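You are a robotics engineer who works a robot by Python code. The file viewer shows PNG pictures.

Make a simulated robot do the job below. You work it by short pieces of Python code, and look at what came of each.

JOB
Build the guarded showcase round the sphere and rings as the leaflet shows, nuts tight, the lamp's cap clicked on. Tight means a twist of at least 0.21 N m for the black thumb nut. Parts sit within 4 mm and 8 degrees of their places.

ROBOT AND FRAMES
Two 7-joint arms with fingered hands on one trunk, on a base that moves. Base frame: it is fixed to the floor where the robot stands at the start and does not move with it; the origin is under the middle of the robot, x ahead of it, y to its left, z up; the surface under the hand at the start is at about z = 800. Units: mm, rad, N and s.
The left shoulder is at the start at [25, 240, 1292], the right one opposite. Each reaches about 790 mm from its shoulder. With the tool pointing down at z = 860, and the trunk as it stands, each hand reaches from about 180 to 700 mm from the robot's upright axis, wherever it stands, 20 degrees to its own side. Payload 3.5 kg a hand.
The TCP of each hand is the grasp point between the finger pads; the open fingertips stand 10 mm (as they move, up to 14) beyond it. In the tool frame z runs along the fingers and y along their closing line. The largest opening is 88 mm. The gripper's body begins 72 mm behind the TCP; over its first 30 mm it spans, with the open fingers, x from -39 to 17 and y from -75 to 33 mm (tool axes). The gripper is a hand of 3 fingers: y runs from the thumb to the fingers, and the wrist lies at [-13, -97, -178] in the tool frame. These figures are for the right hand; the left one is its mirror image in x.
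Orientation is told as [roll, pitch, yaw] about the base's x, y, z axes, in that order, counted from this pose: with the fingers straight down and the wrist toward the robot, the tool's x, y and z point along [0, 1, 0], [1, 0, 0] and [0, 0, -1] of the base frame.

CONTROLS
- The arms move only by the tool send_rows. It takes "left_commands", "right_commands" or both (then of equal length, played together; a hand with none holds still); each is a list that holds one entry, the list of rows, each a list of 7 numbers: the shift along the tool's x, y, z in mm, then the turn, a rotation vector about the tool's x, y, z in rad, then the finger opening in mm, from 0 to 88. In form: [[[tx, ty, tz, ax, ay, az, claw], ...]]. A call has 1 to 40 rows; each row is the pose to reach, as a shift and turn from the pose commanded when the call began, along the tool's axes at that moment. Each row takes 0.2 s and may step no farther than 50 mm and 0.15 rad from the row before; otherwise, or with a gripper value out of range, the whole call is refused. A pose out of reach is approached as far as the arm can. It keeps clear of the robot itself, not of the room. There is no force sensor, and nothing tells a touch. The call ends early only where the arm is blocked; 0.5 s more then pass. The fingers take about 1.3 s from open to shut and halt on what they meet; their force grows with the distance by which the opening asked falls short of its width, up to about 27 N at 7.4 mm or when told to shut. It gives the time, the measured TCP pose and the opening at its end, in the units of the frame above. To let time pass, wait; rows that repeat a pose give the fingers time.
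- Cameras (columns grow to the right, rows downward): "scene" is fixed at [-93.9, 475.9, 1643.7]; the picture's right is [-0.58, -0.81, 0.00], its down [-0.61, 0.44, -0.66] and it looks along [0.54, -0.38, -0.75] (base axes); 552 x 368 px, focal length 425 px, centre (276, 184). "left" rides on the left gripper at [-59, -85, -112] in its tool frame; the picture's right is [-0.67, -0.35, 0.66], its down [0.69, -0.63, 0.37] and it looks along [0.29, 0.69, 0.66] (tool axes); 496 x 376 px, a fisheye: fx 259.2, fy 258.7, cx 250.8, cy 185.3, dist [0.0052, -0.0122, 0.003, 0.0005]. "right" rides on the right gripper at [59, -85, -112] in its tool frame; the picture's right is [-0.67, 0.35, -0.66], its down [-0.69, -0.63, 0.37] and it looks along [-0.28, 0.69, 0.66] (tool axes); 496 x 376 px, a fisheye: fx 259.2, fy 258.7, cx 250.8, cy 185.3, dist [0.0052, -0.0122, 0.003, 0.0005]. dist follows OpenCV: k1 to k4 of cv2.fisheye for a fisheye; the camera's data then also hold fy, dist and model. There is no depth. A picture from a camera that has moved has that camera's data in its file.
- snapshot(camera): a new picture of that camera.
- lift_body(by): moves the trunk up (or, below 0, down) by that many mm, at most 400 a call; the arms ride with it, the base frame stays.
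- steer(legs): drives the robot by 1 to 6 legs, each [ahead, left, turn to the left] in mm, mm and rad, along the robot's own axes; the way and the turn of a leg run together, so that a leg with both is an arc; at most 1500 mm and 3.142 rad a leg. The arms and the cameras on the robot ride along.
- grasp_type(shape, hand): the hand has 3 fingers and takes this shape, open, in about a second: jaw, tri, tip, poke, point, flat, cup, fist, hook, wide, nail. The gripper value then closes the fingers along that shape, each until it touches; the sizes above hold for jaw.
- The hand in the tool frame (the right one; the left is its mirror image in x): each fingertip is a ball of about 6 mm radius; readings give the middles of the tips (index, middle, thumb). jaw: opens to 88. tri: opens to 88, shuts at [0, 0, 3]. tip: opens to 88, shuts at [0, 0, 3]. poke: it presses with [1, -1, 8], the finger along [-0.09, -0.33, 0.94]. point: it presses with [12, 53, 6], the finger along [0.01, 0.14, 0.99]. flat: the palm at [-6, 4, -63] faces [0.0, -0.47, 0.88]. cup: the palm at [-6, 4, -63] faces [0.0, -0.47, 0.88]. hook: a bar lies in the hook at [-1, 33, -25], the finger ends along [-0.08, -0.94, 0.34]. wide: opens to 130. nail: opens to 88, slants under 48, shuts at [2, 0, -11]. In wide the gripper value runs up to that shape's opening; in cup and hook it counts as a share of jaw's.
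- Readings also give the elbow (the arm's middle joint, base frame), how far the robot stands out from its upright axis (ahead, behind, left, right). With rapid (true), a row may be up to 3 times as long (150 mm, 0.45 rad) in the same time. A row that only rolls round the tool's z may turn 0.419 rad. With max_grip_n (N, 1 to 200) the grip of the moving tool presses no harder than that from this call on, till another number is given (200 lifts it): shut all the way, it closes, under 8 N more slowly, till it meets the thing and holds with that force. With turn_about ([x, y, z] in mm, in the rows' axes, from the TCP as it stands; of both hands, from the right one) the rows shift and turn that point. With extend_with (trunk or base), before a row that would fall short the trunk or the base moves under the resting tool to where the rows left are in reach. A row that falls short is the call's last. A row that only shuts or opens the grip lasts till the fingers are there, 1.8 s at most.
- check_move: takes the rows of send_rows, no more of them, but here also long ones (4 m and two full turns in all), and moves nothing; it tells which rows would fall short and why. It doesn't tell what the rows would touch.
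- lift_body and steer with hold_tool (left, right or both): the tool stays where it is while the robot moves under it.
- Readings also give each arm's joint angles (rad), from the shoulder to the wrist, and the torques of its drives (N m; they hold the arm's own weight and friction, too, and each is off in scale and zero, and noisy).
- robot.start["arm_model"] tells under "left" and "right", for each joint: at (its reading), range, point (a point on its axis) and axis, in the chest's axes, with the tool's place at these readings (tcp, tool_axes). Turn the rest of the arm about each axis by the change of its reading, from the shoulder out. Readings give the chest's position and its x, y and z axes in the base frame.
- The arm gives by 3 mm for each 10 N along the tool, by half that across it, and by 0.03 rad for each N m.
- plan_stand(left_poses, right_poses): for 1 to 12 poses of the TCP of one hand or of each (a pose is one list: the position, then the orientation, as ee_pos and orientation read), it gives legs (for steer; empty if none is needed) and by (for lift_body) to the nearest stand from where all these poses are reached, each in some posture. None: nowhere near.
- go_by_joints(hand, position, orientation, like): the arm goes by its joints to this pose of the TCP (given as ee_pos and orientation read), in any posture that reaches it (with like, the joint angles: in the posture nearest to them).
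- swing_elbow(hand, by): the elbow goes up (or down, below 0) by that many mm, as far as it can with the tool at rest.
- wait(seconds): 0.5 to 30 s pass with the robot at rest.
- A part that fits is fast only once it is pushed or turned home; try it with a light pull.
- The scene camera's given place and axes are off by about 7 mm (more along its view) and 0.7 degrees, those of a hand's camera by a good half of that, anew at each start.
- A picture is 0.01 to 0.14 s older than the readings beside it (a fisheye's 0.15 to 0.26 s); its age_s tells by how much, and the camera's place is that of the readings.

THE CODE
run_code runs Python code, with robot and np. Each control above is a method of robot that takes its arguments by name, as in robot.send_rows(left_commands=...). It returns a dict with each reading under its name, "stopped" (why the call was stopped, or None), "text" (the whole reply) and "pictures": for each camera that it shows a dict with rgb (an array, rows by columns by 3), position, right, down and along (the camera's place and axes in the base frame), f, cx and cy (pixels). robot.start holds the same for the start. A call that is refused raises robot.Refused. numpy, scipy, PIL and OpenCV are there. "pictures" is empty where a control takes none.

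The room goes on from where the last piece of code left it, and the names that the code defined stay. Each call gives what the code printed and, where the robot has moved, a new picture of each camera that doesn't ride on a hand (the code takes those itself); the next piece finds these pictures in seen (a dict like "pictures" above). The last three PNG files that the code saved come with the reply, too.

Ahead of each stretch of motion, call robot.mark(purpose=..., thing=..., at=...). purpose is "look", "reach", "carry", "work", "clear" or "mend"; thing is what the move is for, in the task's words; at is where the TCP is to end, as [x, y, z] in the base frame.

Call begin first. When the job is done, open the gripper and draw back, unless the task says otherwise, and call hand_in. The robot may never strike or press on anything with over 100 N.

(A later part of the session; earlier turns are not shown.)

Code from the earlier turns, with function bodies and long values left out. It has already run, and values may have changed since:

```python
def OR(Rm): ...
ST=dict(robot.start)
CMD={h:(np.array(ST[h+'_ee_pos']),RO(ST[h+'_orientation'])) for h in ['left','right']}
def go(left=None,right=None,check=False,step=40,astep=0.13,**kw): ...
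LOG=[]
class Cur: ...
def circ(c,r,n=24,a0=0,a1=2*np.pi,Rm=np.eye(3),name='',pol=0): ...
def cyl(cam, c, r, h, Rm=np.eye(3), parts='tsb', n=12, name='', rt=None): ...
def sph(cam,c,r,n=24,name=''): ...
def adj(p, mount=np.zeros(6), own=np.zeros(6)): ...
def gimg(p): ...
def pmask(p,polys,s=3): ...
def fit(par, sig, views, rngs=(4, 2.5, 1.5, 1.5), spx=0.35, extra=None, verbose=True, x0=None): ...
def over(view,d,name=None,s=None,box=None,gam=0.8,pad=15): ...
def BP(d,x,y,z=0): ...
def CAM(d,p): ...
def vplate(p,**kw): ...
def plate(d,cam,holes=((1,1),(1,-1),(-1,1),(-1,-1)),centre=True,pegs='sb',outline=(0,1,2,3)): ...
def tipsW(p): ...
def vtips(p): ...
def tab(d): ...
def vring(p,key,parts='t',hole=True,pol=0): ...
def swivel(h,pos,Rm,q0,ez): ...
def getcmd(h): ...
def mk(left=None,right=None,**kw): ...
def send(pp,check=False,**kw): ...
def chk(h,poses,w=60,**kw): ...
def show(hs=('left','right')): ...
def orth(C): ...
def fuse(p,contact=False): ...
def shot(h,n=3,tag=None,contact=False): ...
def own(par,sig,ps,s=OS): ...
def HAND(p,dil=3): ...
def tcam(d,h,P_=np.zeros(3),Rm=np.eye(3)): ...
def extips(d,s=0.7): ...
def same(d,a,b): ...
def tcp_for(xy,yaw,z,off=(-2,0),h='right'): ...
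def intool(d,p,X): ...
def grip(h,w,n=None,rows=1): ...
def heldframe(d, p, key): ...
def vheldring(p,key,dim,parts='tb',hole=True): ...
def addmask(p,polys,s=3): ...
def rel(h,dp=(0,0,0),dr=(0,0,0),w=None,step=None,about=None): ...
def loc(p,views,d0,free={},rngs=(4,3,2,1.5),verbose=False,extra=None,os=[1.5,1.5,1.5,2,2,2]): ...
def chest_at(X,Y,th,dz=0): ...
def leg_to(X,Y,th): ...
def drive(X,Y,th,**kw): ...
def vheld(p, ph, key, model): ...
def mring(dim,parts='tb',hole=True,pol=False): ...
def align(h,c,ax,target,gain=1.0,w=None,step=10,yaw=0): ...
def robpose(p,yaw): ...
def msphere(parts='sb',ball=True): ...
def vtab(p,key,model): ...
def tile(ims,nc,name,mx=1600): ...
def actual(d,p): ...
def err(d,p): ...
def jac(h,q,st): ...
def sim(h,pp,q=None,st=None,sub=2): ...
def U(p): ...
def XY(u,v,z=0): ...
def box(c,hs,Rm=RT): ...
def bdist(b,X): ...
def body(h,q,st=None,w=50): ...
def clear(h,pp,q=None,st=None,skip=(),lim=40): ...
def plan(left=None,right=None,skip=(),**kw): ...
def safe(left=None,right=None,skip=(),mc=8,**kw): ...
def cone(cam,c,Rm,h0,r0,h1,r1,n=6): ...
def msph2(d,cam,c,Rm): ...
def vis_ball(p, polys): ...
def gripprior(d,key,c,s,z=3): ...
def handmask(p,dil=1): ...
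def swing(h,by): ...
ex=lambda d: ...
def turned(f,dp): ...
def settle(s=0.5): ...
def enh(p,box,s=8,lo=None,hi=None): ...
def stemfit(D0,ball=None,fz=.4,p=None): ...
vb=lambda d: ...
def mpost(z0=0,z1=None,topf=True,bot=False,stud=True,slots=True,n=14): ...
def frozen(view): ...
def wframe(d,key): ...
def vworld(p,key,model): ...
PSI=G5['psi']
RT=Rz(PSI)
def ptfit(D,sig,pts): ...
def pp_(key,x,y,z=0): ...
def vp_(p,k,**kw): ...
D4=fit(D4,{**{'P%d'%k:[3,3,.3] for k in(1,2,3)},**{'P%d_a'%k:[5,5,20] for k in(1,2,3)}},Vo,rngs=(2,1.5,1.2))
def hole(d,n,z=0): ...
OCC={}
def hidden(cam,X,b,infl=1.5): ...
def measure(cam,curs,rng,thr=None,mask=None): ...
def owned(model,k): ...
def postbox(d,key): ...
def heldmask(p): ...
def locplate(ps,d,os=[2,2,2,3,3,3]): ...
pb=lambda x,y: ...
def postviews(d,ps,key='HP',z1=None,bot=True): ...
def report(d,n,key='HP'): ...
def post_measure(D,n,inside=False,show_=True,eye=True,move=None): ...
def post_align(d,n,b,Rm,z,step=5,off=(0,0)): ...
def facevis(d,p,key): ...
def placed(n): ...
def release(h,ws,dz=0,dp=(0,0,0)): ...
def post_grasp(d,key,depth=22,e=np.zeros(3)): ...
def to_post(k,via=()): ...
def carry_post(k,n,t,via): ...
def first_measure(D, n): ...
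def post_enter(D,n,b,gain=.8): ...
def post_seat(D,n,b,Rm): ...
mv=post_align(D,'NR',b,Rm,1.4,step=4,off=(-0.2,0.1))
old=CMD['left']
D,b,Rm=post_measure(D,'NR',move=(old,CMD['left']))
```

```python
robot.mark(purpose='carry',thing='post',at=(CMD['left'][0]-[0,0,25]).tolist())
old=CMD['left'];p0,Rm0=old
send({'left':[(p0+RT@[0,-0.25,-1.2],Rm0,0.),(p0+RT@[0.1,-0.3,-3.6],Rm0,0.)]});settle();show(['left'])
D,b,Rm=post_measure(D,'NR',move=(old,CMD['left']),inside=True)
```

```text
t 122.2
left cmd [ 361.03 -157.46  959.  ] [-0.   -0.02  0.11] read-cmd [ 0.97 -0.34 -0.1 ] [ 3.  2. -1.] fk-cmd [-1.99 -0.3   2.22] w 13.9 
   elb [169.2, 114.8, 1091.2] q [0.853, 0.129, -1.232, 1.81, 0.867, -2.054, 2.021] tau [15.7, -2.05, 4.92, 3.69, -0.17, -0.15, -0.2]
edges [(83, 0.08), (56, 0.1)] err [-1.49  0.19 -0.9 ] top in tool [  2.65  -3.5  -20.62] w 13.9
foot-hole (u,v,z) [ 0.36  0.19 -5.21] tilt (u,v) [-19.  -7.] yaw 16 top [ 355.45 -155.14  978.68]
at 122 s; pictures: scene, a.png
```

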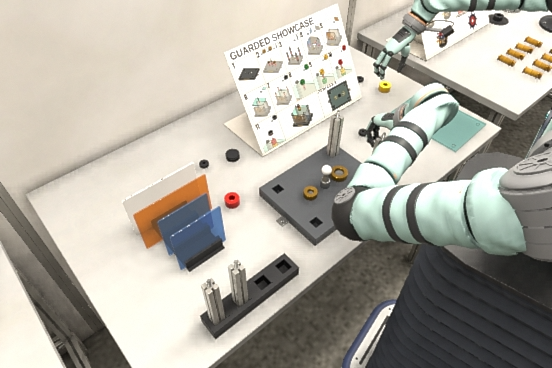

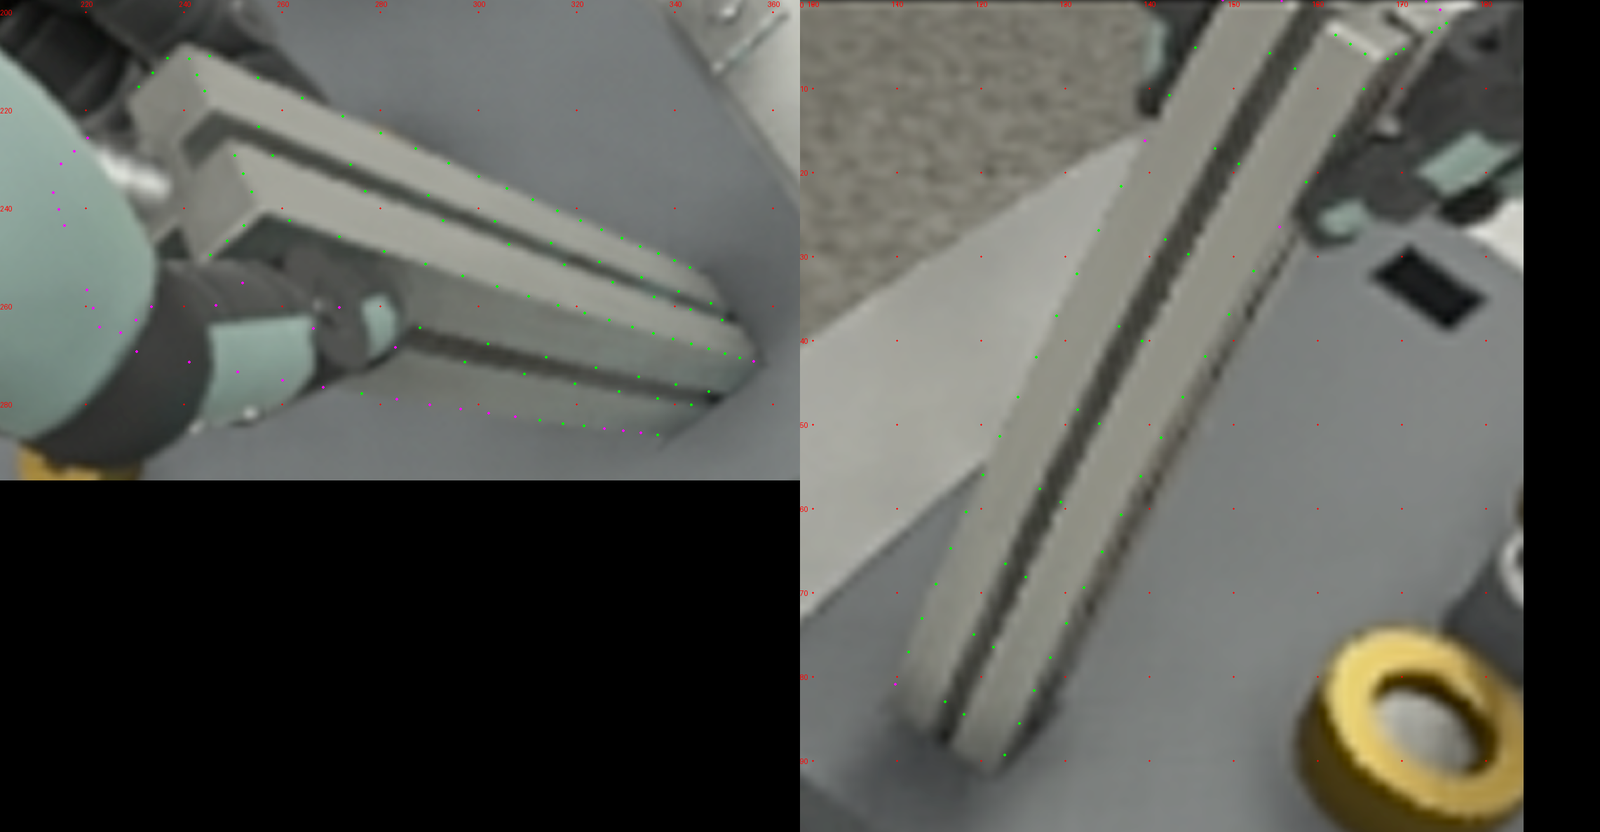

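```python
robot.mark(purpose='work',thing='post, pressed into its socket',at=(CMD['left'][0]-[0,0,22]).tolist())
D,b,Rm=post_seat(D,'NR',b+[0,0,1.0],Rm)
```

```text
t 123.5
left cmd [ 362.68 -156.64  935.42] [-0.   -0.02  0.11] read-cmd [ 1.02 -2.06  2.68] [ 3.  2. -1.] fk-cmd [-1.68 -0.48  4.86] w 14.3 
   elb [165.5, 117.1, 1087.4] q [0.845, 0.134, -1.272, 1.761, 0.806, -1.965, 1.998] tau [13.04, -1.13, 3.69, 2.81, 0.25, -0.01, -0.29]
edges [(79, 0.08), (75, 0.11)] err [-1.19 -0.27  2.15] top in tool [  2.75  -2.91 -21.33] w 14.3
foot-hole (u,v,z) [  0.41   0.14 -25.07] tilt (u,v) [-3. -5.] yaw 5 top [ 357.97 -154.61  958.86]
at 124 s; pictures: scene, a.png
```

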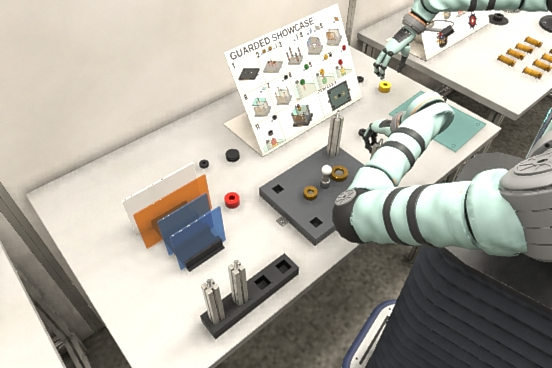

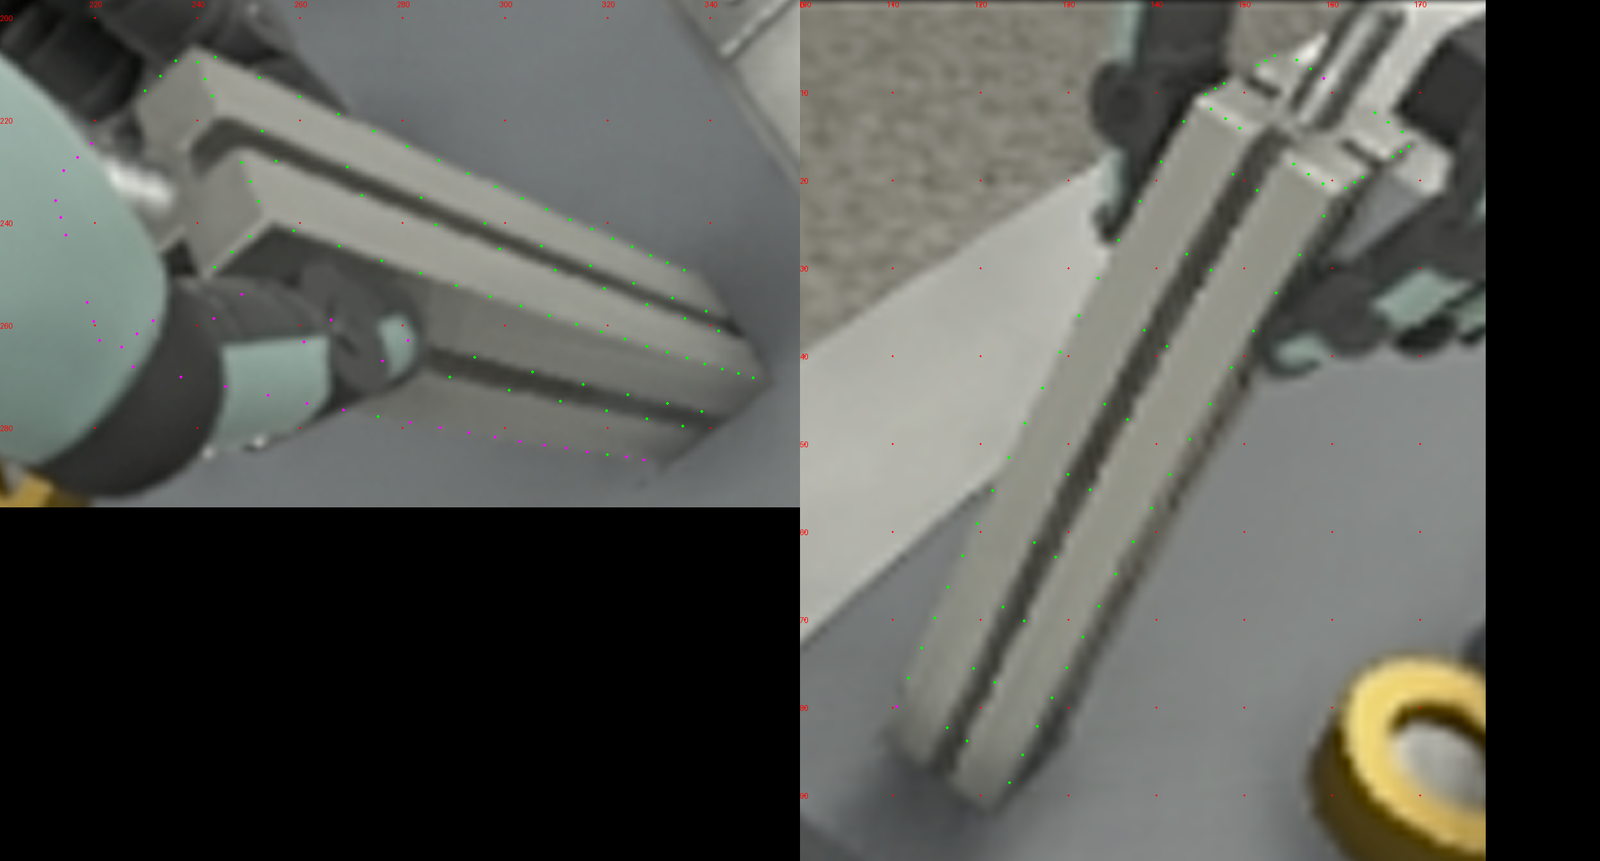

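```python
robot.mark(purpose='clear',thing='post',at=(CMD['left'][0]+[0,0,64]).tolist())
p0,Rm0=CMD['left']
send({'left':[(p0+[0,0,1.5],Rm0,24.),(p0+[0,0,2.5],Rm0,36.),(p0+[0,0,10],Rm0,44.),(p0+[0,0,36],Rm0,44.),(p0+[0,0,64],Rm0,44.)]})
placed('NR');show(['left'])
D4['P2_a']=np.zeros(3)
g,Rt,ax=post_grasp(D4,'P2',e=np.array([-1.5,1,1.]));print(g,OR(Rt))
for via in [[],[((340,60,1020),PSI)],[((330,120,1020),PSI)]]:
    plan(left=via+[(g+[0,0,66],Rt,44),(g+[0,0,50],Rt,44,25),(g,Rt,44,25)],skip=('rp2',))
```

```text
t 125.4
left cmd [ 362.68 -156.64  999.42] [-0.   -0.02  0.11] read-cmd [2.02 1.34 0.68] [ 1.  3. -1.] fk-cmd [-1.61  0.03  1.18] w 42.4 
   elb [174.2, 111.3, 1098.1] q [0.867, 0.11, -1.131, 1.873, 0.983, -2.213, 2.039] tau [15.34, -1.78, 4.71, 3.08, 0.01, -0.17, -0.22]
[278.69 298.61 935.31] [0.   0.   0.09]
16 rows: every row is in reach
  left elbow z min 1095 end [ -79.36  354.22 1223.11] q [ 0.32  1.37 -0.75  1.93  1.01 -0.74  0.83] | clear {'rp1': (36, 'knuckle', 15)}
16 rows: every row is in reach
  left elbow z min 1096 end [ -88.18  347.85 1202.78] q [ 0.23  1.3  -0.61  1.92  1.06 -0.82  0.76] | clear {'rp1': (36, 'knuckle', 15)}
16 rows: every row is in reach
  left elbow z min 1096 end [ -87.41  348.53 1204.73] q [ 0.24  1.31 -0.63  1.92  1.05 -0.81  0.77] | clear {'rp1': (36, 'knuckle', 15)}
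at 125 s; pictures: scene
```

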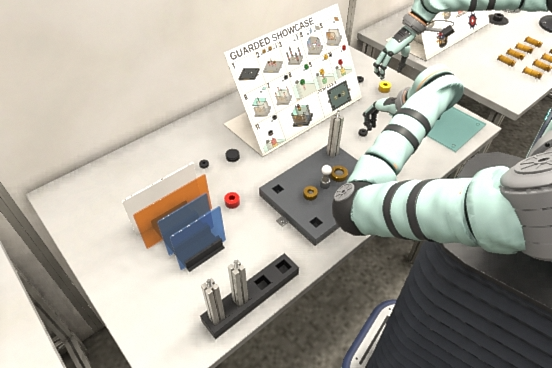

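```python
t=to_post(2)
```

```text
16 rows: every row is in reach
  left elbow z min 1095 end [ -79.36  354.22 1223.11] q [ 0.32  1.37 -0.75  1.93  1.01 -0.74  0.83] | clear {'rp1': (36, 'knuckle', 15)}
t 129.7
left cmd [278.69 298.61 935.31] [0.   0.   0.09] read-cmd [-1.99  0.49  0.09] [-1. -2.  0.] fk-cmd [-2.25  0.86  1.59] w 42.7 
   elb [-80.9, 355.9, 1222.4] q [0.302, 1.368, -0.735, 1.946, 1.002, -0.757, 0.853] tau [10.95, 7.29, 5.63, 1.4, 0.12, 0.18, -0.2]
top in tool [  1.57  -1.37 -20.99]
at 130 s; pictures: scene, a.png
```

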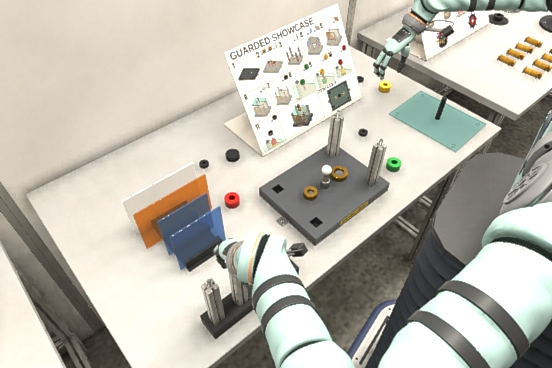

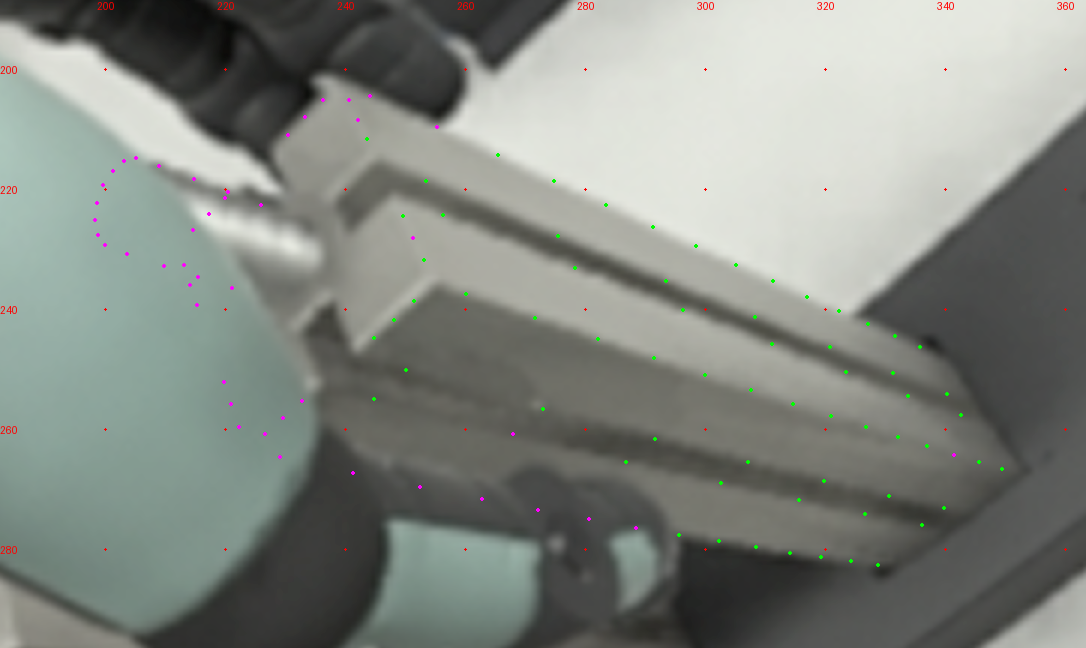

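```python
carry_post(2,'FL',t+[1.2,0,0],via=[(292,280,990),(400,150,990)])
D,b,Rm=first_measure(D,'FL')
```

```text
grip left 17.7 [[-5.1, 16.5, 4.3], [8.5, 9.6, 4.4], [0.0, -19.7, 2.7]]
13 rows: every row is in reach
  left elbow z min 1145 end [ 154.95  231.88 1144.62] q [ 0.92  0.54 -0.96  1.57  0.96 -1.44  1.3 ] | clear {'rp1': (38, 'knuckle', 0)}
t 135.9
left cmd [483.33  56.9  974.  ] [0.   0.   0.09] read-cmd [ 1.37  0.5  -0.3 ] [-1. -2.  0.] fk-cmd [-0.42  1.32  0.33] w 13.0 
   elb [154.2, 233.6, 1146.9] q [0.92, 0.552, -0.969, 1.585, 0.956, -1.436, 1.314] tau [20.7, 2.48, 5.83, 3.07, -0.1, 0.2, -0.21]
score 126
edges [(105, 0.1), (74, 0.19)] err [-0.07  0.95 -0.27] top in tool [ -0.8   -6.19 -21.73] w 13.0
foot-hole (u,v,z) [ 6.46  4.52 11.88] tilt (u,v) [-56. -38.] yaw 7 top [477.16  56.5  995.45]
at 136 s; pictures: scene, a.png
```

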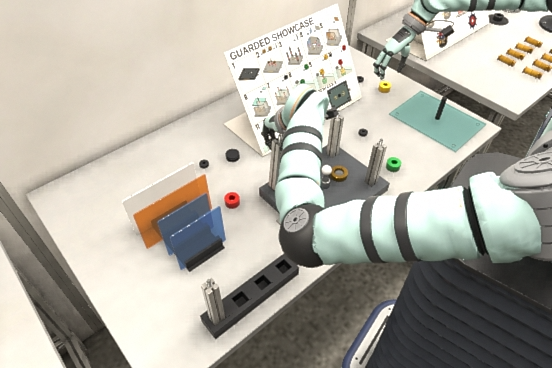

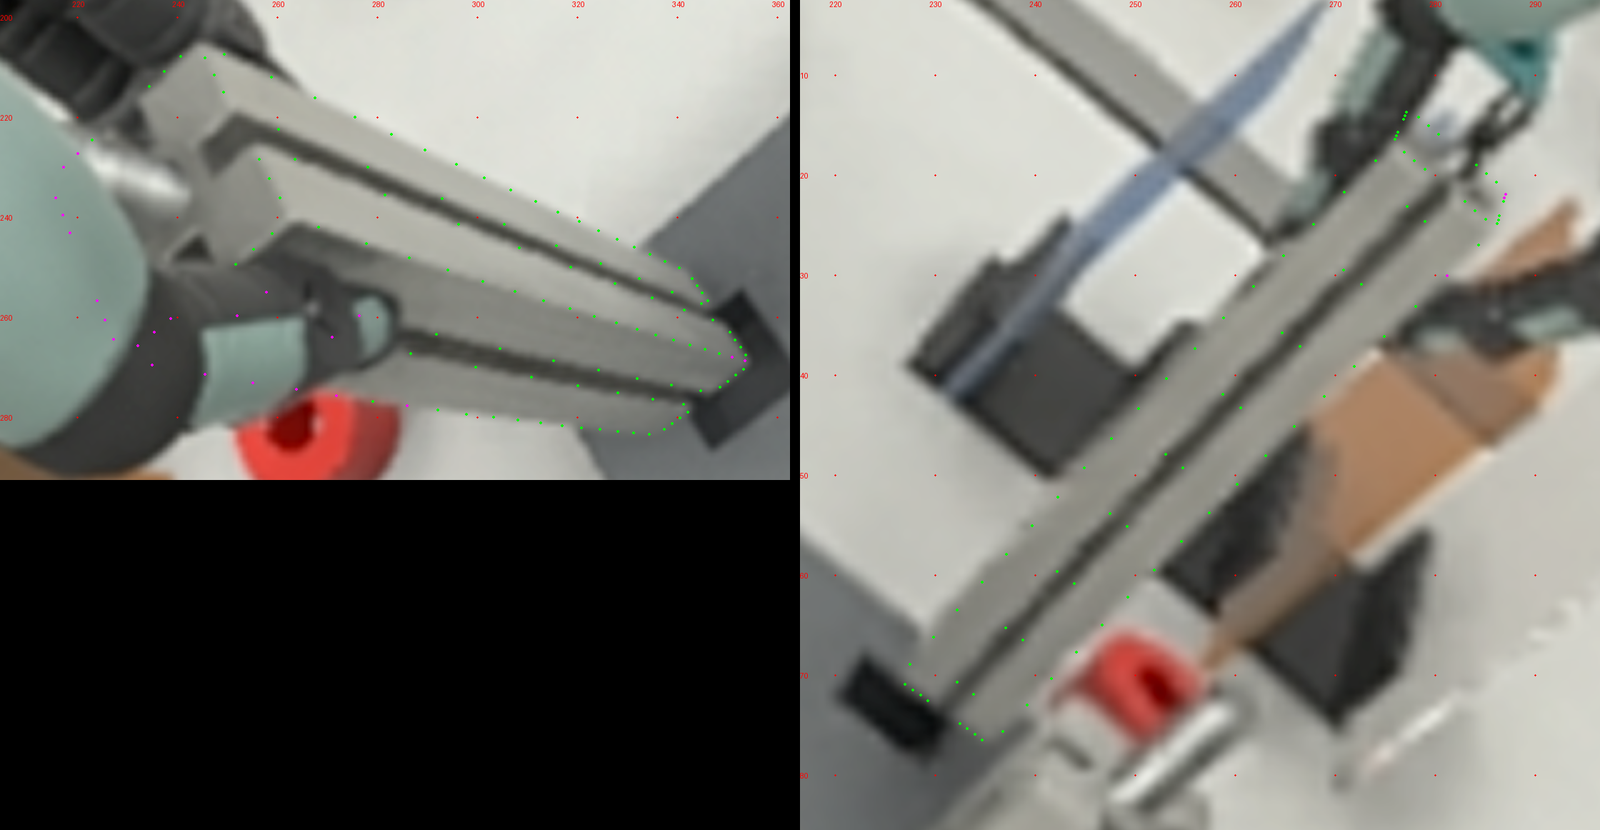

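```python
mv=post_align(D,'FL',b,Rm,2.2,step=6)
D,b,Rm=post_measure(D,'FL',move=mv);print(ST['left_fingertips'])
```

```text
t 137.3
left cmd [484.22  57.49 964.39] [-0.04  0.06  0.08] read-cmd [ 0.18  0.61 -0.29] [1. 0. 2.] fk-cmd [-0.87 -0.23  1.95] w 13.0 
   elb [155.3, 233.6, 1146.9] q [0.925, 0.543, -0.96, 1.531, 1.026, -1.405, 1.258] tau [20.92, 2.68, 6.19, 3.14, -0.11, 0.2, -0.18]
edges [(106, 0.13), (70, 0.15)] err [-0.86  0.75  0.74] top in tool [ -1.21  -6.57 -21.92] w 13.0
foot-hole (u,v,z) [0.07 1.55 3.49] tilt (u,v) [ -8. -14.] yaw 0 top [478.07  57.37 987.4 ]
[[-3.9, 9.7, 2.2], [9.6, 10.3, 3.4], [-0.1, -14.6, 2.3]]
at 138 s; pictures: scene, a.png
```

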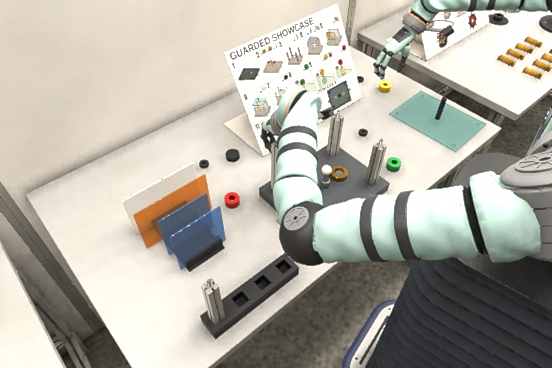

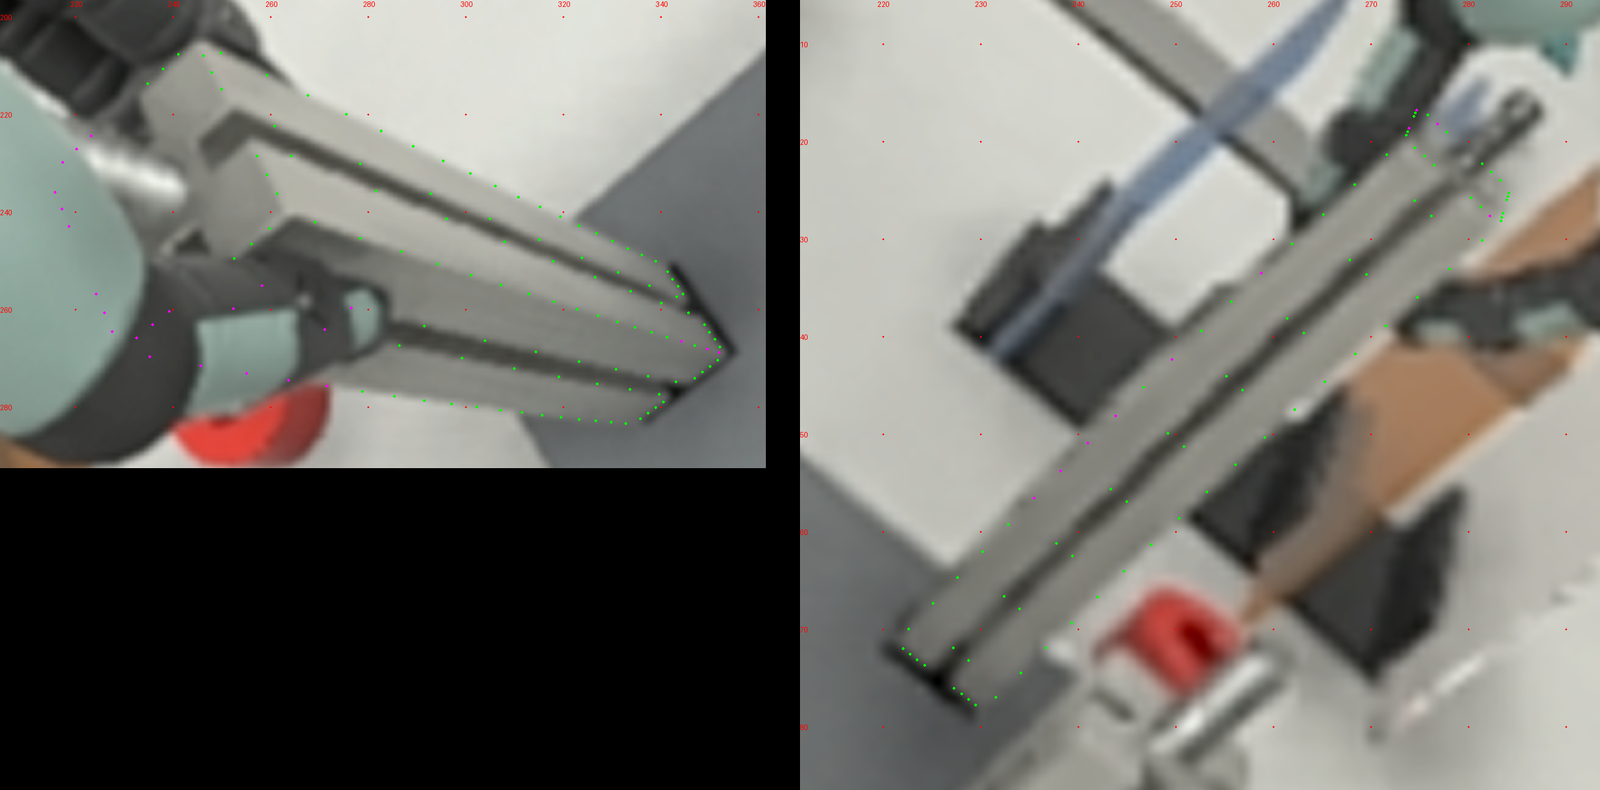

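```python
def nudge(n,dp,yaw=0,**kw):
    global D,b,Rm
    old=CMD['left'];go(left=[rel('left',RT@np.array(dp,float),[0,0,yaw],step=4,about=b)]);settle()
    D,b,Rm=post_measure(D,n,move=(old,CMD['left']),**kw)
nudge('FL',[0,-1.15,-2.4])
```

```text
t 138.4
left cmd [484.32  56.34 961.99] [-0.04  0.06  0.08] read-cmd [ 0.38  2.06 -2.29] [ 3. -2.  1.] fk-cmd [-0.77  0.84  0.83] w 12.4 
   elb [153.9, 230.5, 1146.3] q [0.922, 0.538, -0.963, 1.522, 1.018, -1.398, 1.255] tau [21.04, 2.17, 6.11, 3.12, 0.09, 0.14, -0.24]
edges [(105, 0.13), (74, 0.2)] err [-0.25  0.74  0.55] top in tool [ -1.47  -6.67 -21.39] w 12.3
foot-hole (u,v,z) [ 1.38 -0.23  0.4 ] tilt (u,v) [-14. -12.] yaw 60 top [478.66  55.92 984.31]
at 139 s; pictures: scene, a.png
```

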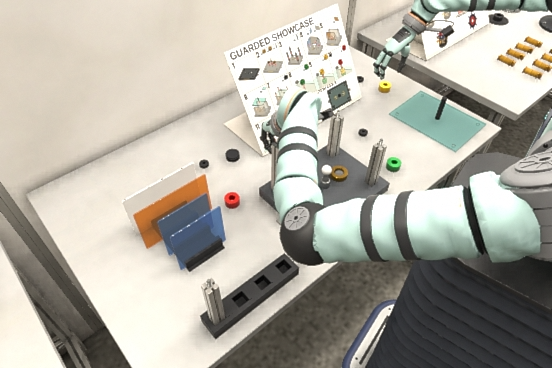

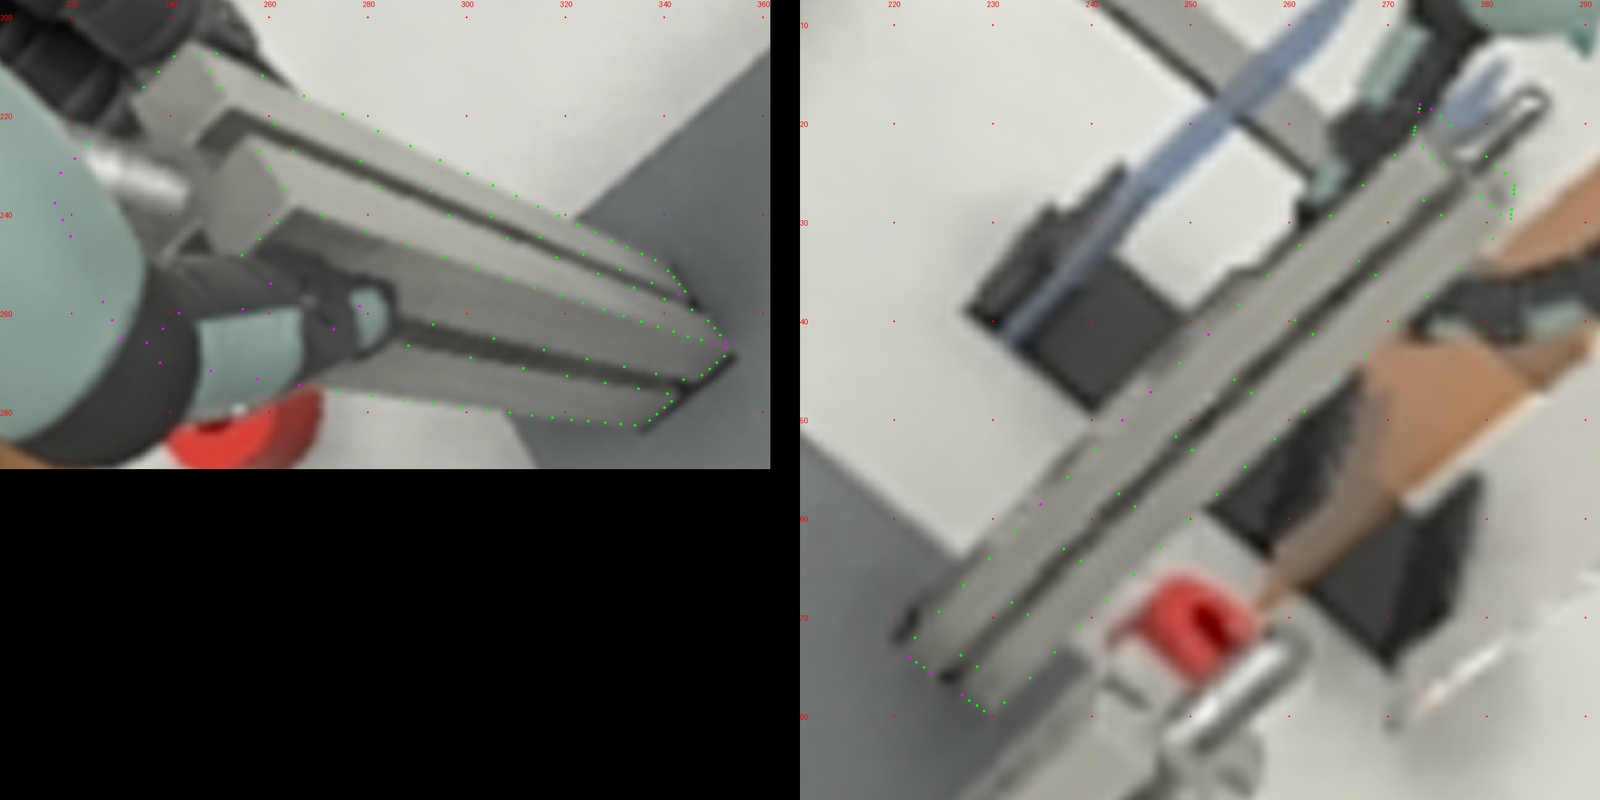

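```python
print(ST['left_fingertips'])
nudge('FL',[-1.1,0.1,0.9],-0.055);print(ST['left_fingertips'])
```

```text
[[-3.9, 9.7, 2.2], [9.4, 9.8, 2.7], [-0.7, -15.2, 1.8]]
t 139.5
left cmd [483.13  56.14 962.89] [-0.04  0.06  0.03] read-cmd [ 0.37  1.16 -0.79] [ 4. -1.  3.] fk-cmd [-0.93  1.52  1.31] w 12.6 
   elb [156.1, 233.4, 1147.2] q [0.923, 0.552, -0.963, 1.527, 1.04, -1.368, 1.189] tau [22.11, 2.45, 6.04, 3.07, 0.01, 0.21, -0.16]
edges [(97, 0.12), (71, 0.24)] err [-0.28  1.08  0.69] top in tool [ -1.33  -6.91 -22.08] w 12.2
foot-hole (u,v,z) [-0.93  1.34  2.14] tilt (u,v) [ -8. -17.] yaw -22 top [477.19  56.52 986.04]
[[-3.9, 9.7, 2.2], [9.8, 11.3, 4.3], [-0.7, -15.2, 1.8]]
at 140 s; pictures: scene, a.png
```

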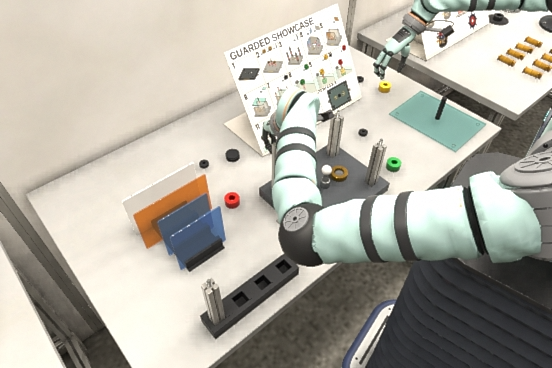

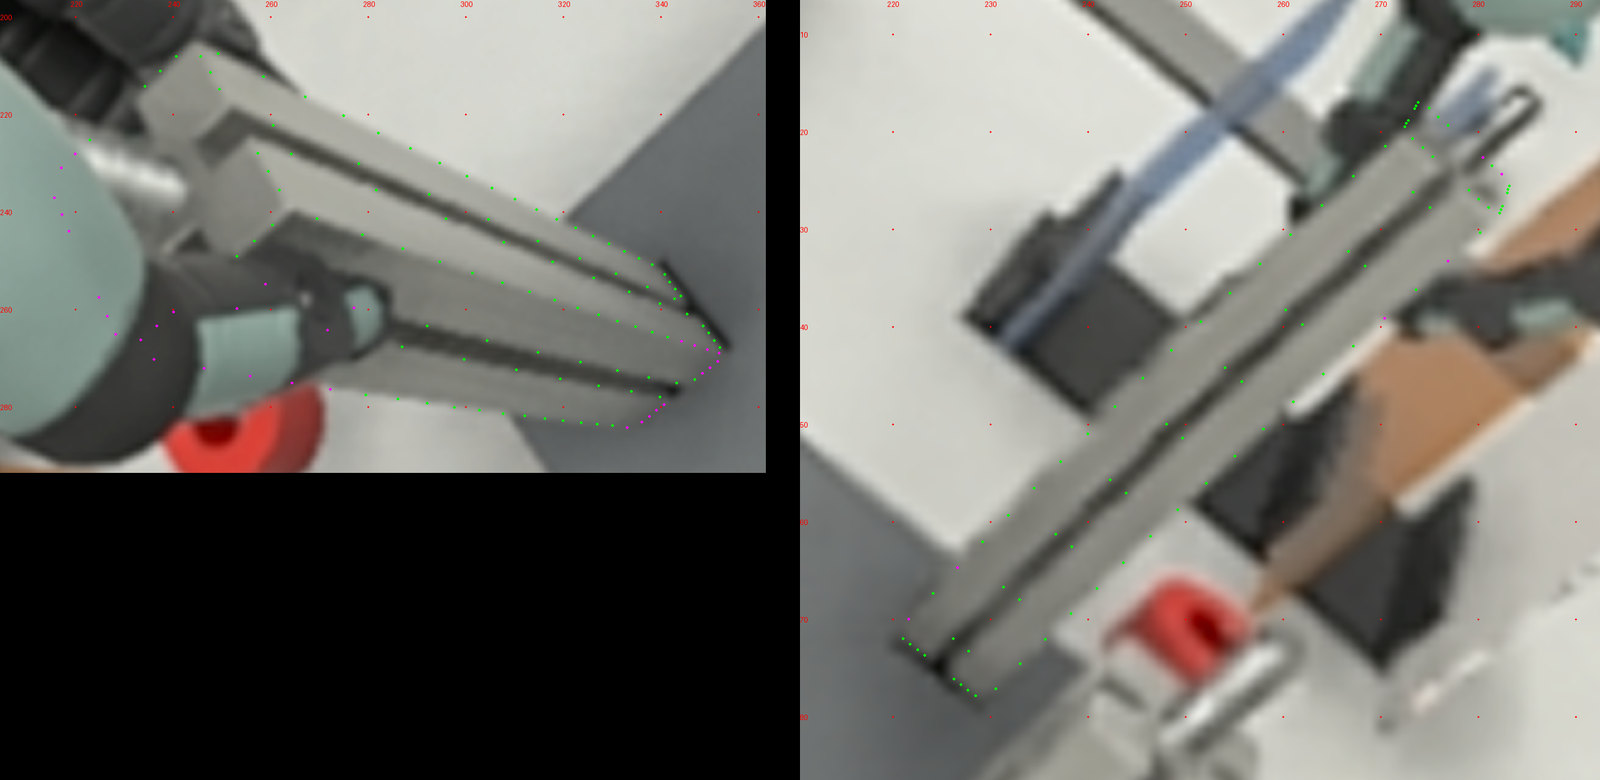

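```python
old=CMD['left'];a=rel('left',RT@np.array([0.5,-0.8,0]),[0,0,0.012],about=b)
send({'left':[(a[0],a[1],0.)]*2},max_grip_n=200);print(ST['left_fingertips'],ST['left_width']);settle();print(ST['left_fingertips'],ST['left_width'])
D,b,Rm=first_measure(D,'FL')
```

```text
[[-4.9, 9.2, 1.6], [7.8, 10.8, 3.5], [1.7, -15.7, 1.7]] 9.6
[[-4.4, 8.6, 1.6], [7.8, 10.8, 3.5], [1.7, -15.7, 1.7]] 9.8
score 68
edges [(35, 0.25), (77, 0.15)] err [-0.33  0.78  0.61] top in tool [ -0.53  -7.38 -21.48] w 9.8
foot-hole (u,v,z) [-7.05 -0.81  1.54] tilt (u,v) [32. -5.] yaw -38 top [477.31  56.2  985.38]
at 141 s; pictures: scene, a.png
```

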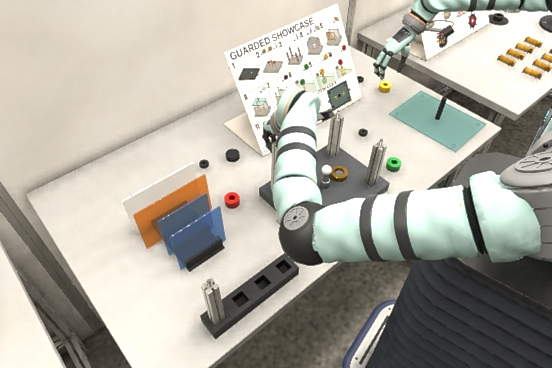

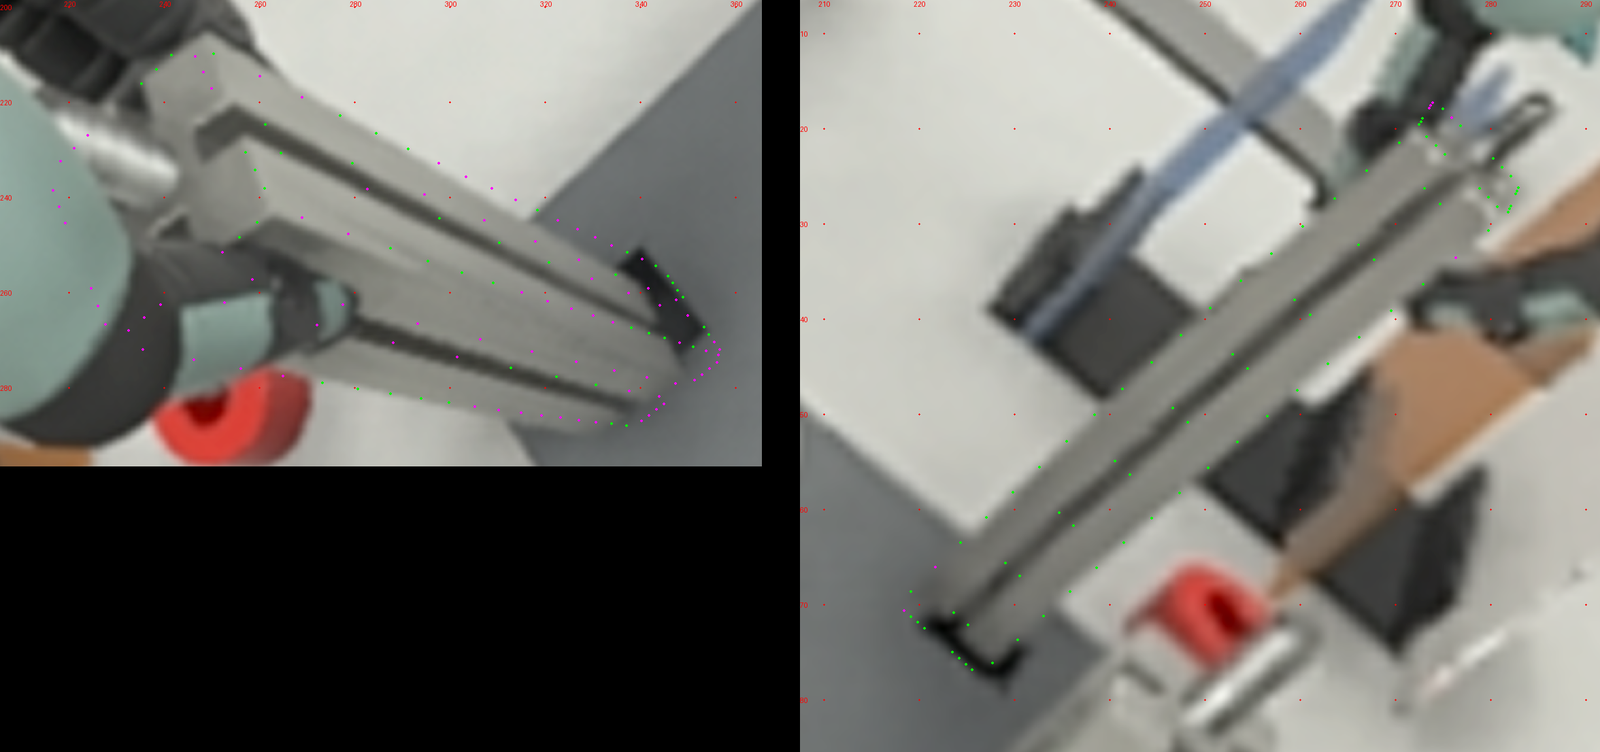

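```python
def score(V,e,rng=1.2):
    sc=0
    for v in V:
        cam,cs=v(e);M=measure(cam,cs,rng,mask=LOG[cam['id']].get('mask'));r=((M['uv']-M['q'])*M['n']).sum(1)[M['ok']];sc+=np.exp(-(r/.4)**2).sum()
    return sc
def first_measure(D,n,tin=(0.5,-5,-21),good=125):
    pl=shot('left',4);heldmask(pl);pr=shot('right',4);handmask(pr);ps=[pl,pr]
    d=dict(D);d['HP']=pl['P']+pl['Rm']@np.array(tin,float);d['HP_a']=np.zeros(3);OCC['HP']=postbox(d,'HP');d=locplate(ps,d)
    C=[]
    for a0 in range(-80,81,20):
        for a1 in range(-80,81,20):
            for yw in(-120,0,120):
                e=dict(d);e['HP_a']=np.array([a0,a1,yw],float);C.append((score(postviews(e,ps),e,2.5),e['HP_a']))
    C.sort(key=lambda x:-x[0]);best=None
    for s0,a in C[:12]:
        e=dict(d);e['HP_a']=a;V=postviews(e,ps);e=fit(e,dict(HP=4,HP_a=[40,40,120]),V,rngs=(4,2.5,1.5),verbose=False);sc=score(V,e)
        if best is None or sc>best[0]:best=(sc,e)
        if sc>good:break
    print('score',round(best[0]));return post_measure(best[1],n)
import time;t0=time.time()
D,b,Rm=first_measure(D,'FL',tin=(-0.5,-6.5,-21.5));print(time.time()-t0,ST['left_fingertips'])
```

```text
score 125
edges [(89, 0.11), (77, 0.14)] err [-0.53  0.91  0.89] top in tool [ -1.05  -5.64 -21.57] w 9.8
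foot-hole (u,v,z) [-4.1   6.87  2.04] tilt (u,v) [ 23. -58.] yaw -162 top [478.87  55.89 985.67]
30.197536945343018 [[-4.4, 8.6, 1.6], [7.8, 10.8, 3.5], [1.7, -15.7, 1.7]]
at 141 s; pictures: a.png
```

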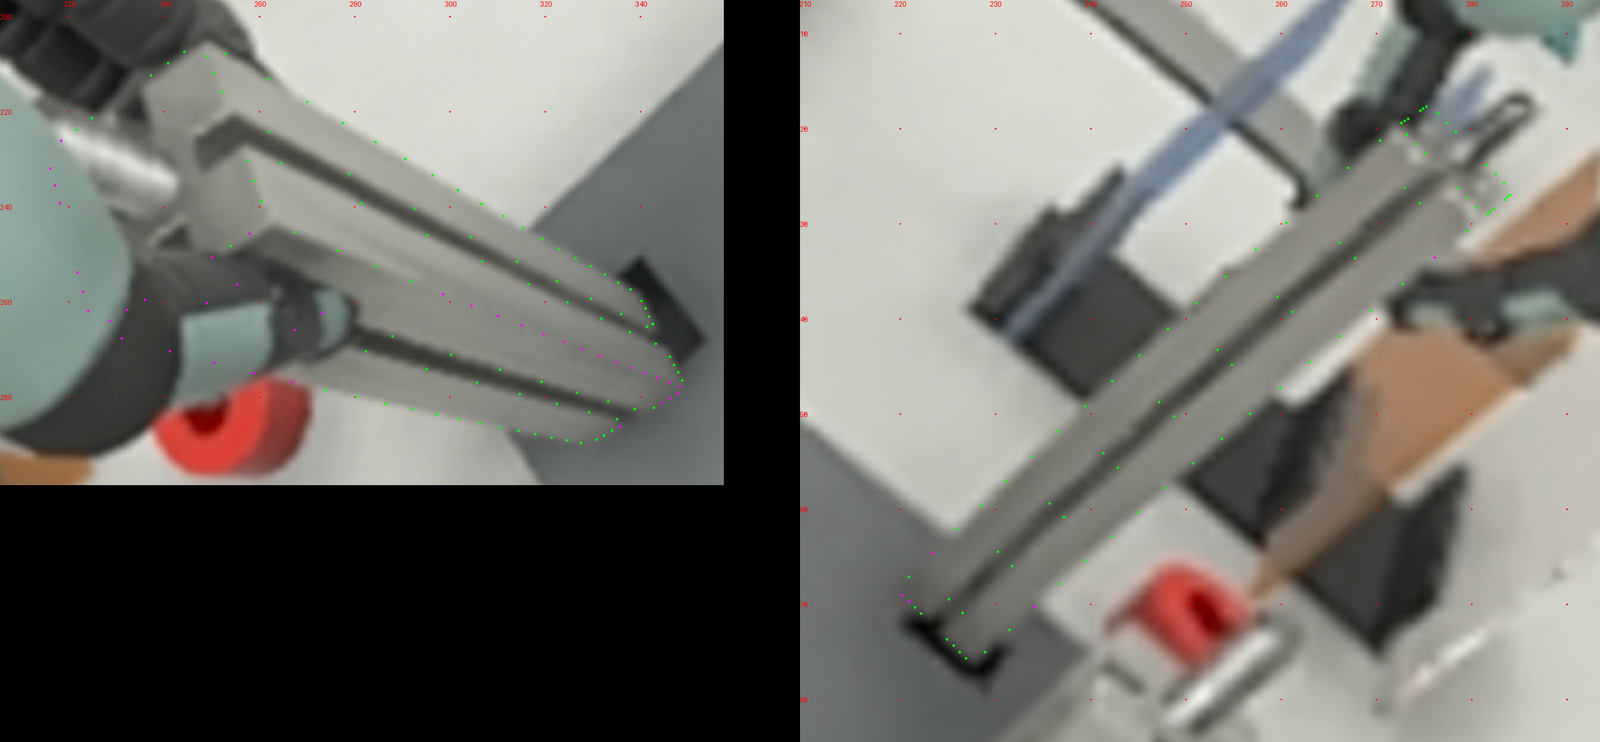

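```python
mv=post_align(D,'FL',b,Rm,2.0,step=6)
D,b,Rm=post_measure(D,'FL',move=mv);print(ST['left_fingertips'])
```

```text
t 142.1
left cmd [485.48  57.59 963.33] [-0.1   0.03  0.2 ] read-cmd [-0.38  1.01 -0.73] [-2.  2.  2.] fk-cmd [-1.65  1.51  0.94] w 9.5 
   elb [152.4, 232.6, 1137.7] q [0.89, 0.536, -0.932, 1.545, 0.974, -1.419, 1.389] tau [21.24, 1.94, 6.04, 3.01, 0.0, 0.26, -0.19]
edges [(105, 0.14), (69, 0.2)] err [-1.07  0.36  0.75] top in tool [ -1.27  -5.81 -20.92] w 10.2
foot-hole (u,v,z) [ 0.15 -1.05  1.31] tilt (u,v) [-0.  4.] yaw 24 top [479.36  57.67 985.24]
[[-4.4, 8.6, 1.6], [5.7, 10.0, 3.5], [0.2, -14.5, 1.8]]
at 143 s; pictures: scene, a.png
```

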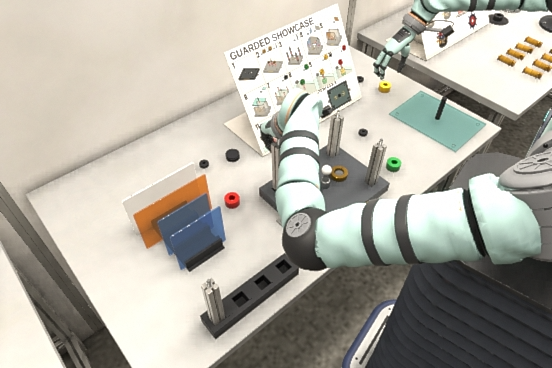

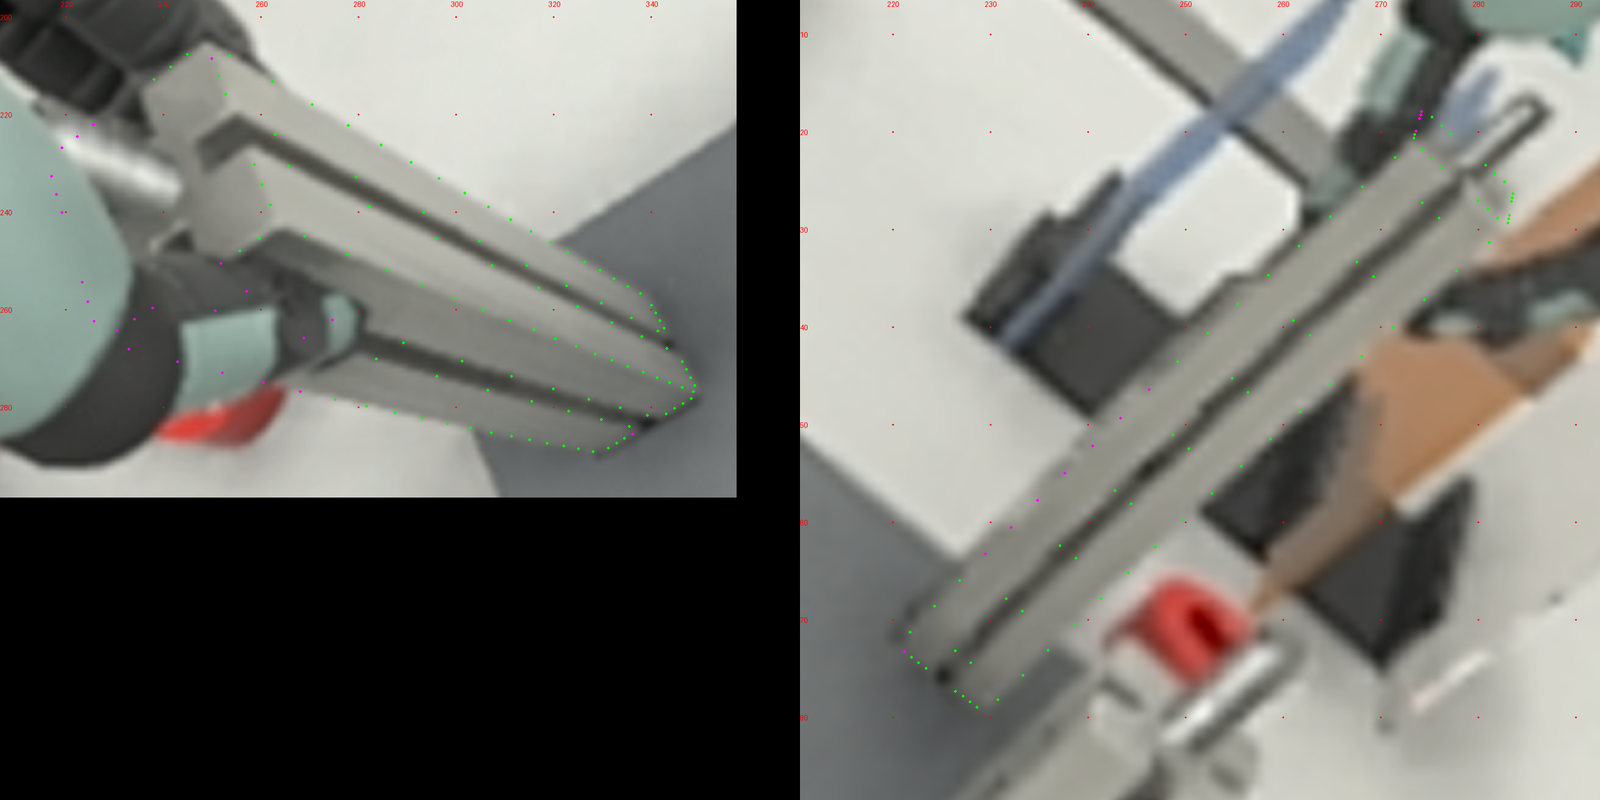

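```python
nudge('FL',[0,0.65,-0.4],-0.016)
```

```text
t 143.3
left cmd [485.43  58.14 962.93] [-0.1   0.03  0.18] read-cmd [ 0.77 -0.74  0.57] [ 1.  4. -1.] fk-cmd [-0.61  0.33  1.78] w 8.8 
   elb [151.5, 231.3, 1141.7] q [0.894, 0.538, -0.934, 1.541, 0.981, -1.405, 1.363] tau [20.84, 2.41, 5.87, 3.18, -0.04, 0.17, -0.21]
edges [(42, 0.36), (48, 0.26)] err [-0.79 -0.35  1.9 ] top in tool [  0.38  -2.48 -19.07] w 9.3
foot-hole (u,v,z) [-1.03 -1.54  0.02] tilt (u,v) [29. 18.] yaw -29 top [482.55  59.64 983.86]
at 144 s; pictures: scene, a.png
```

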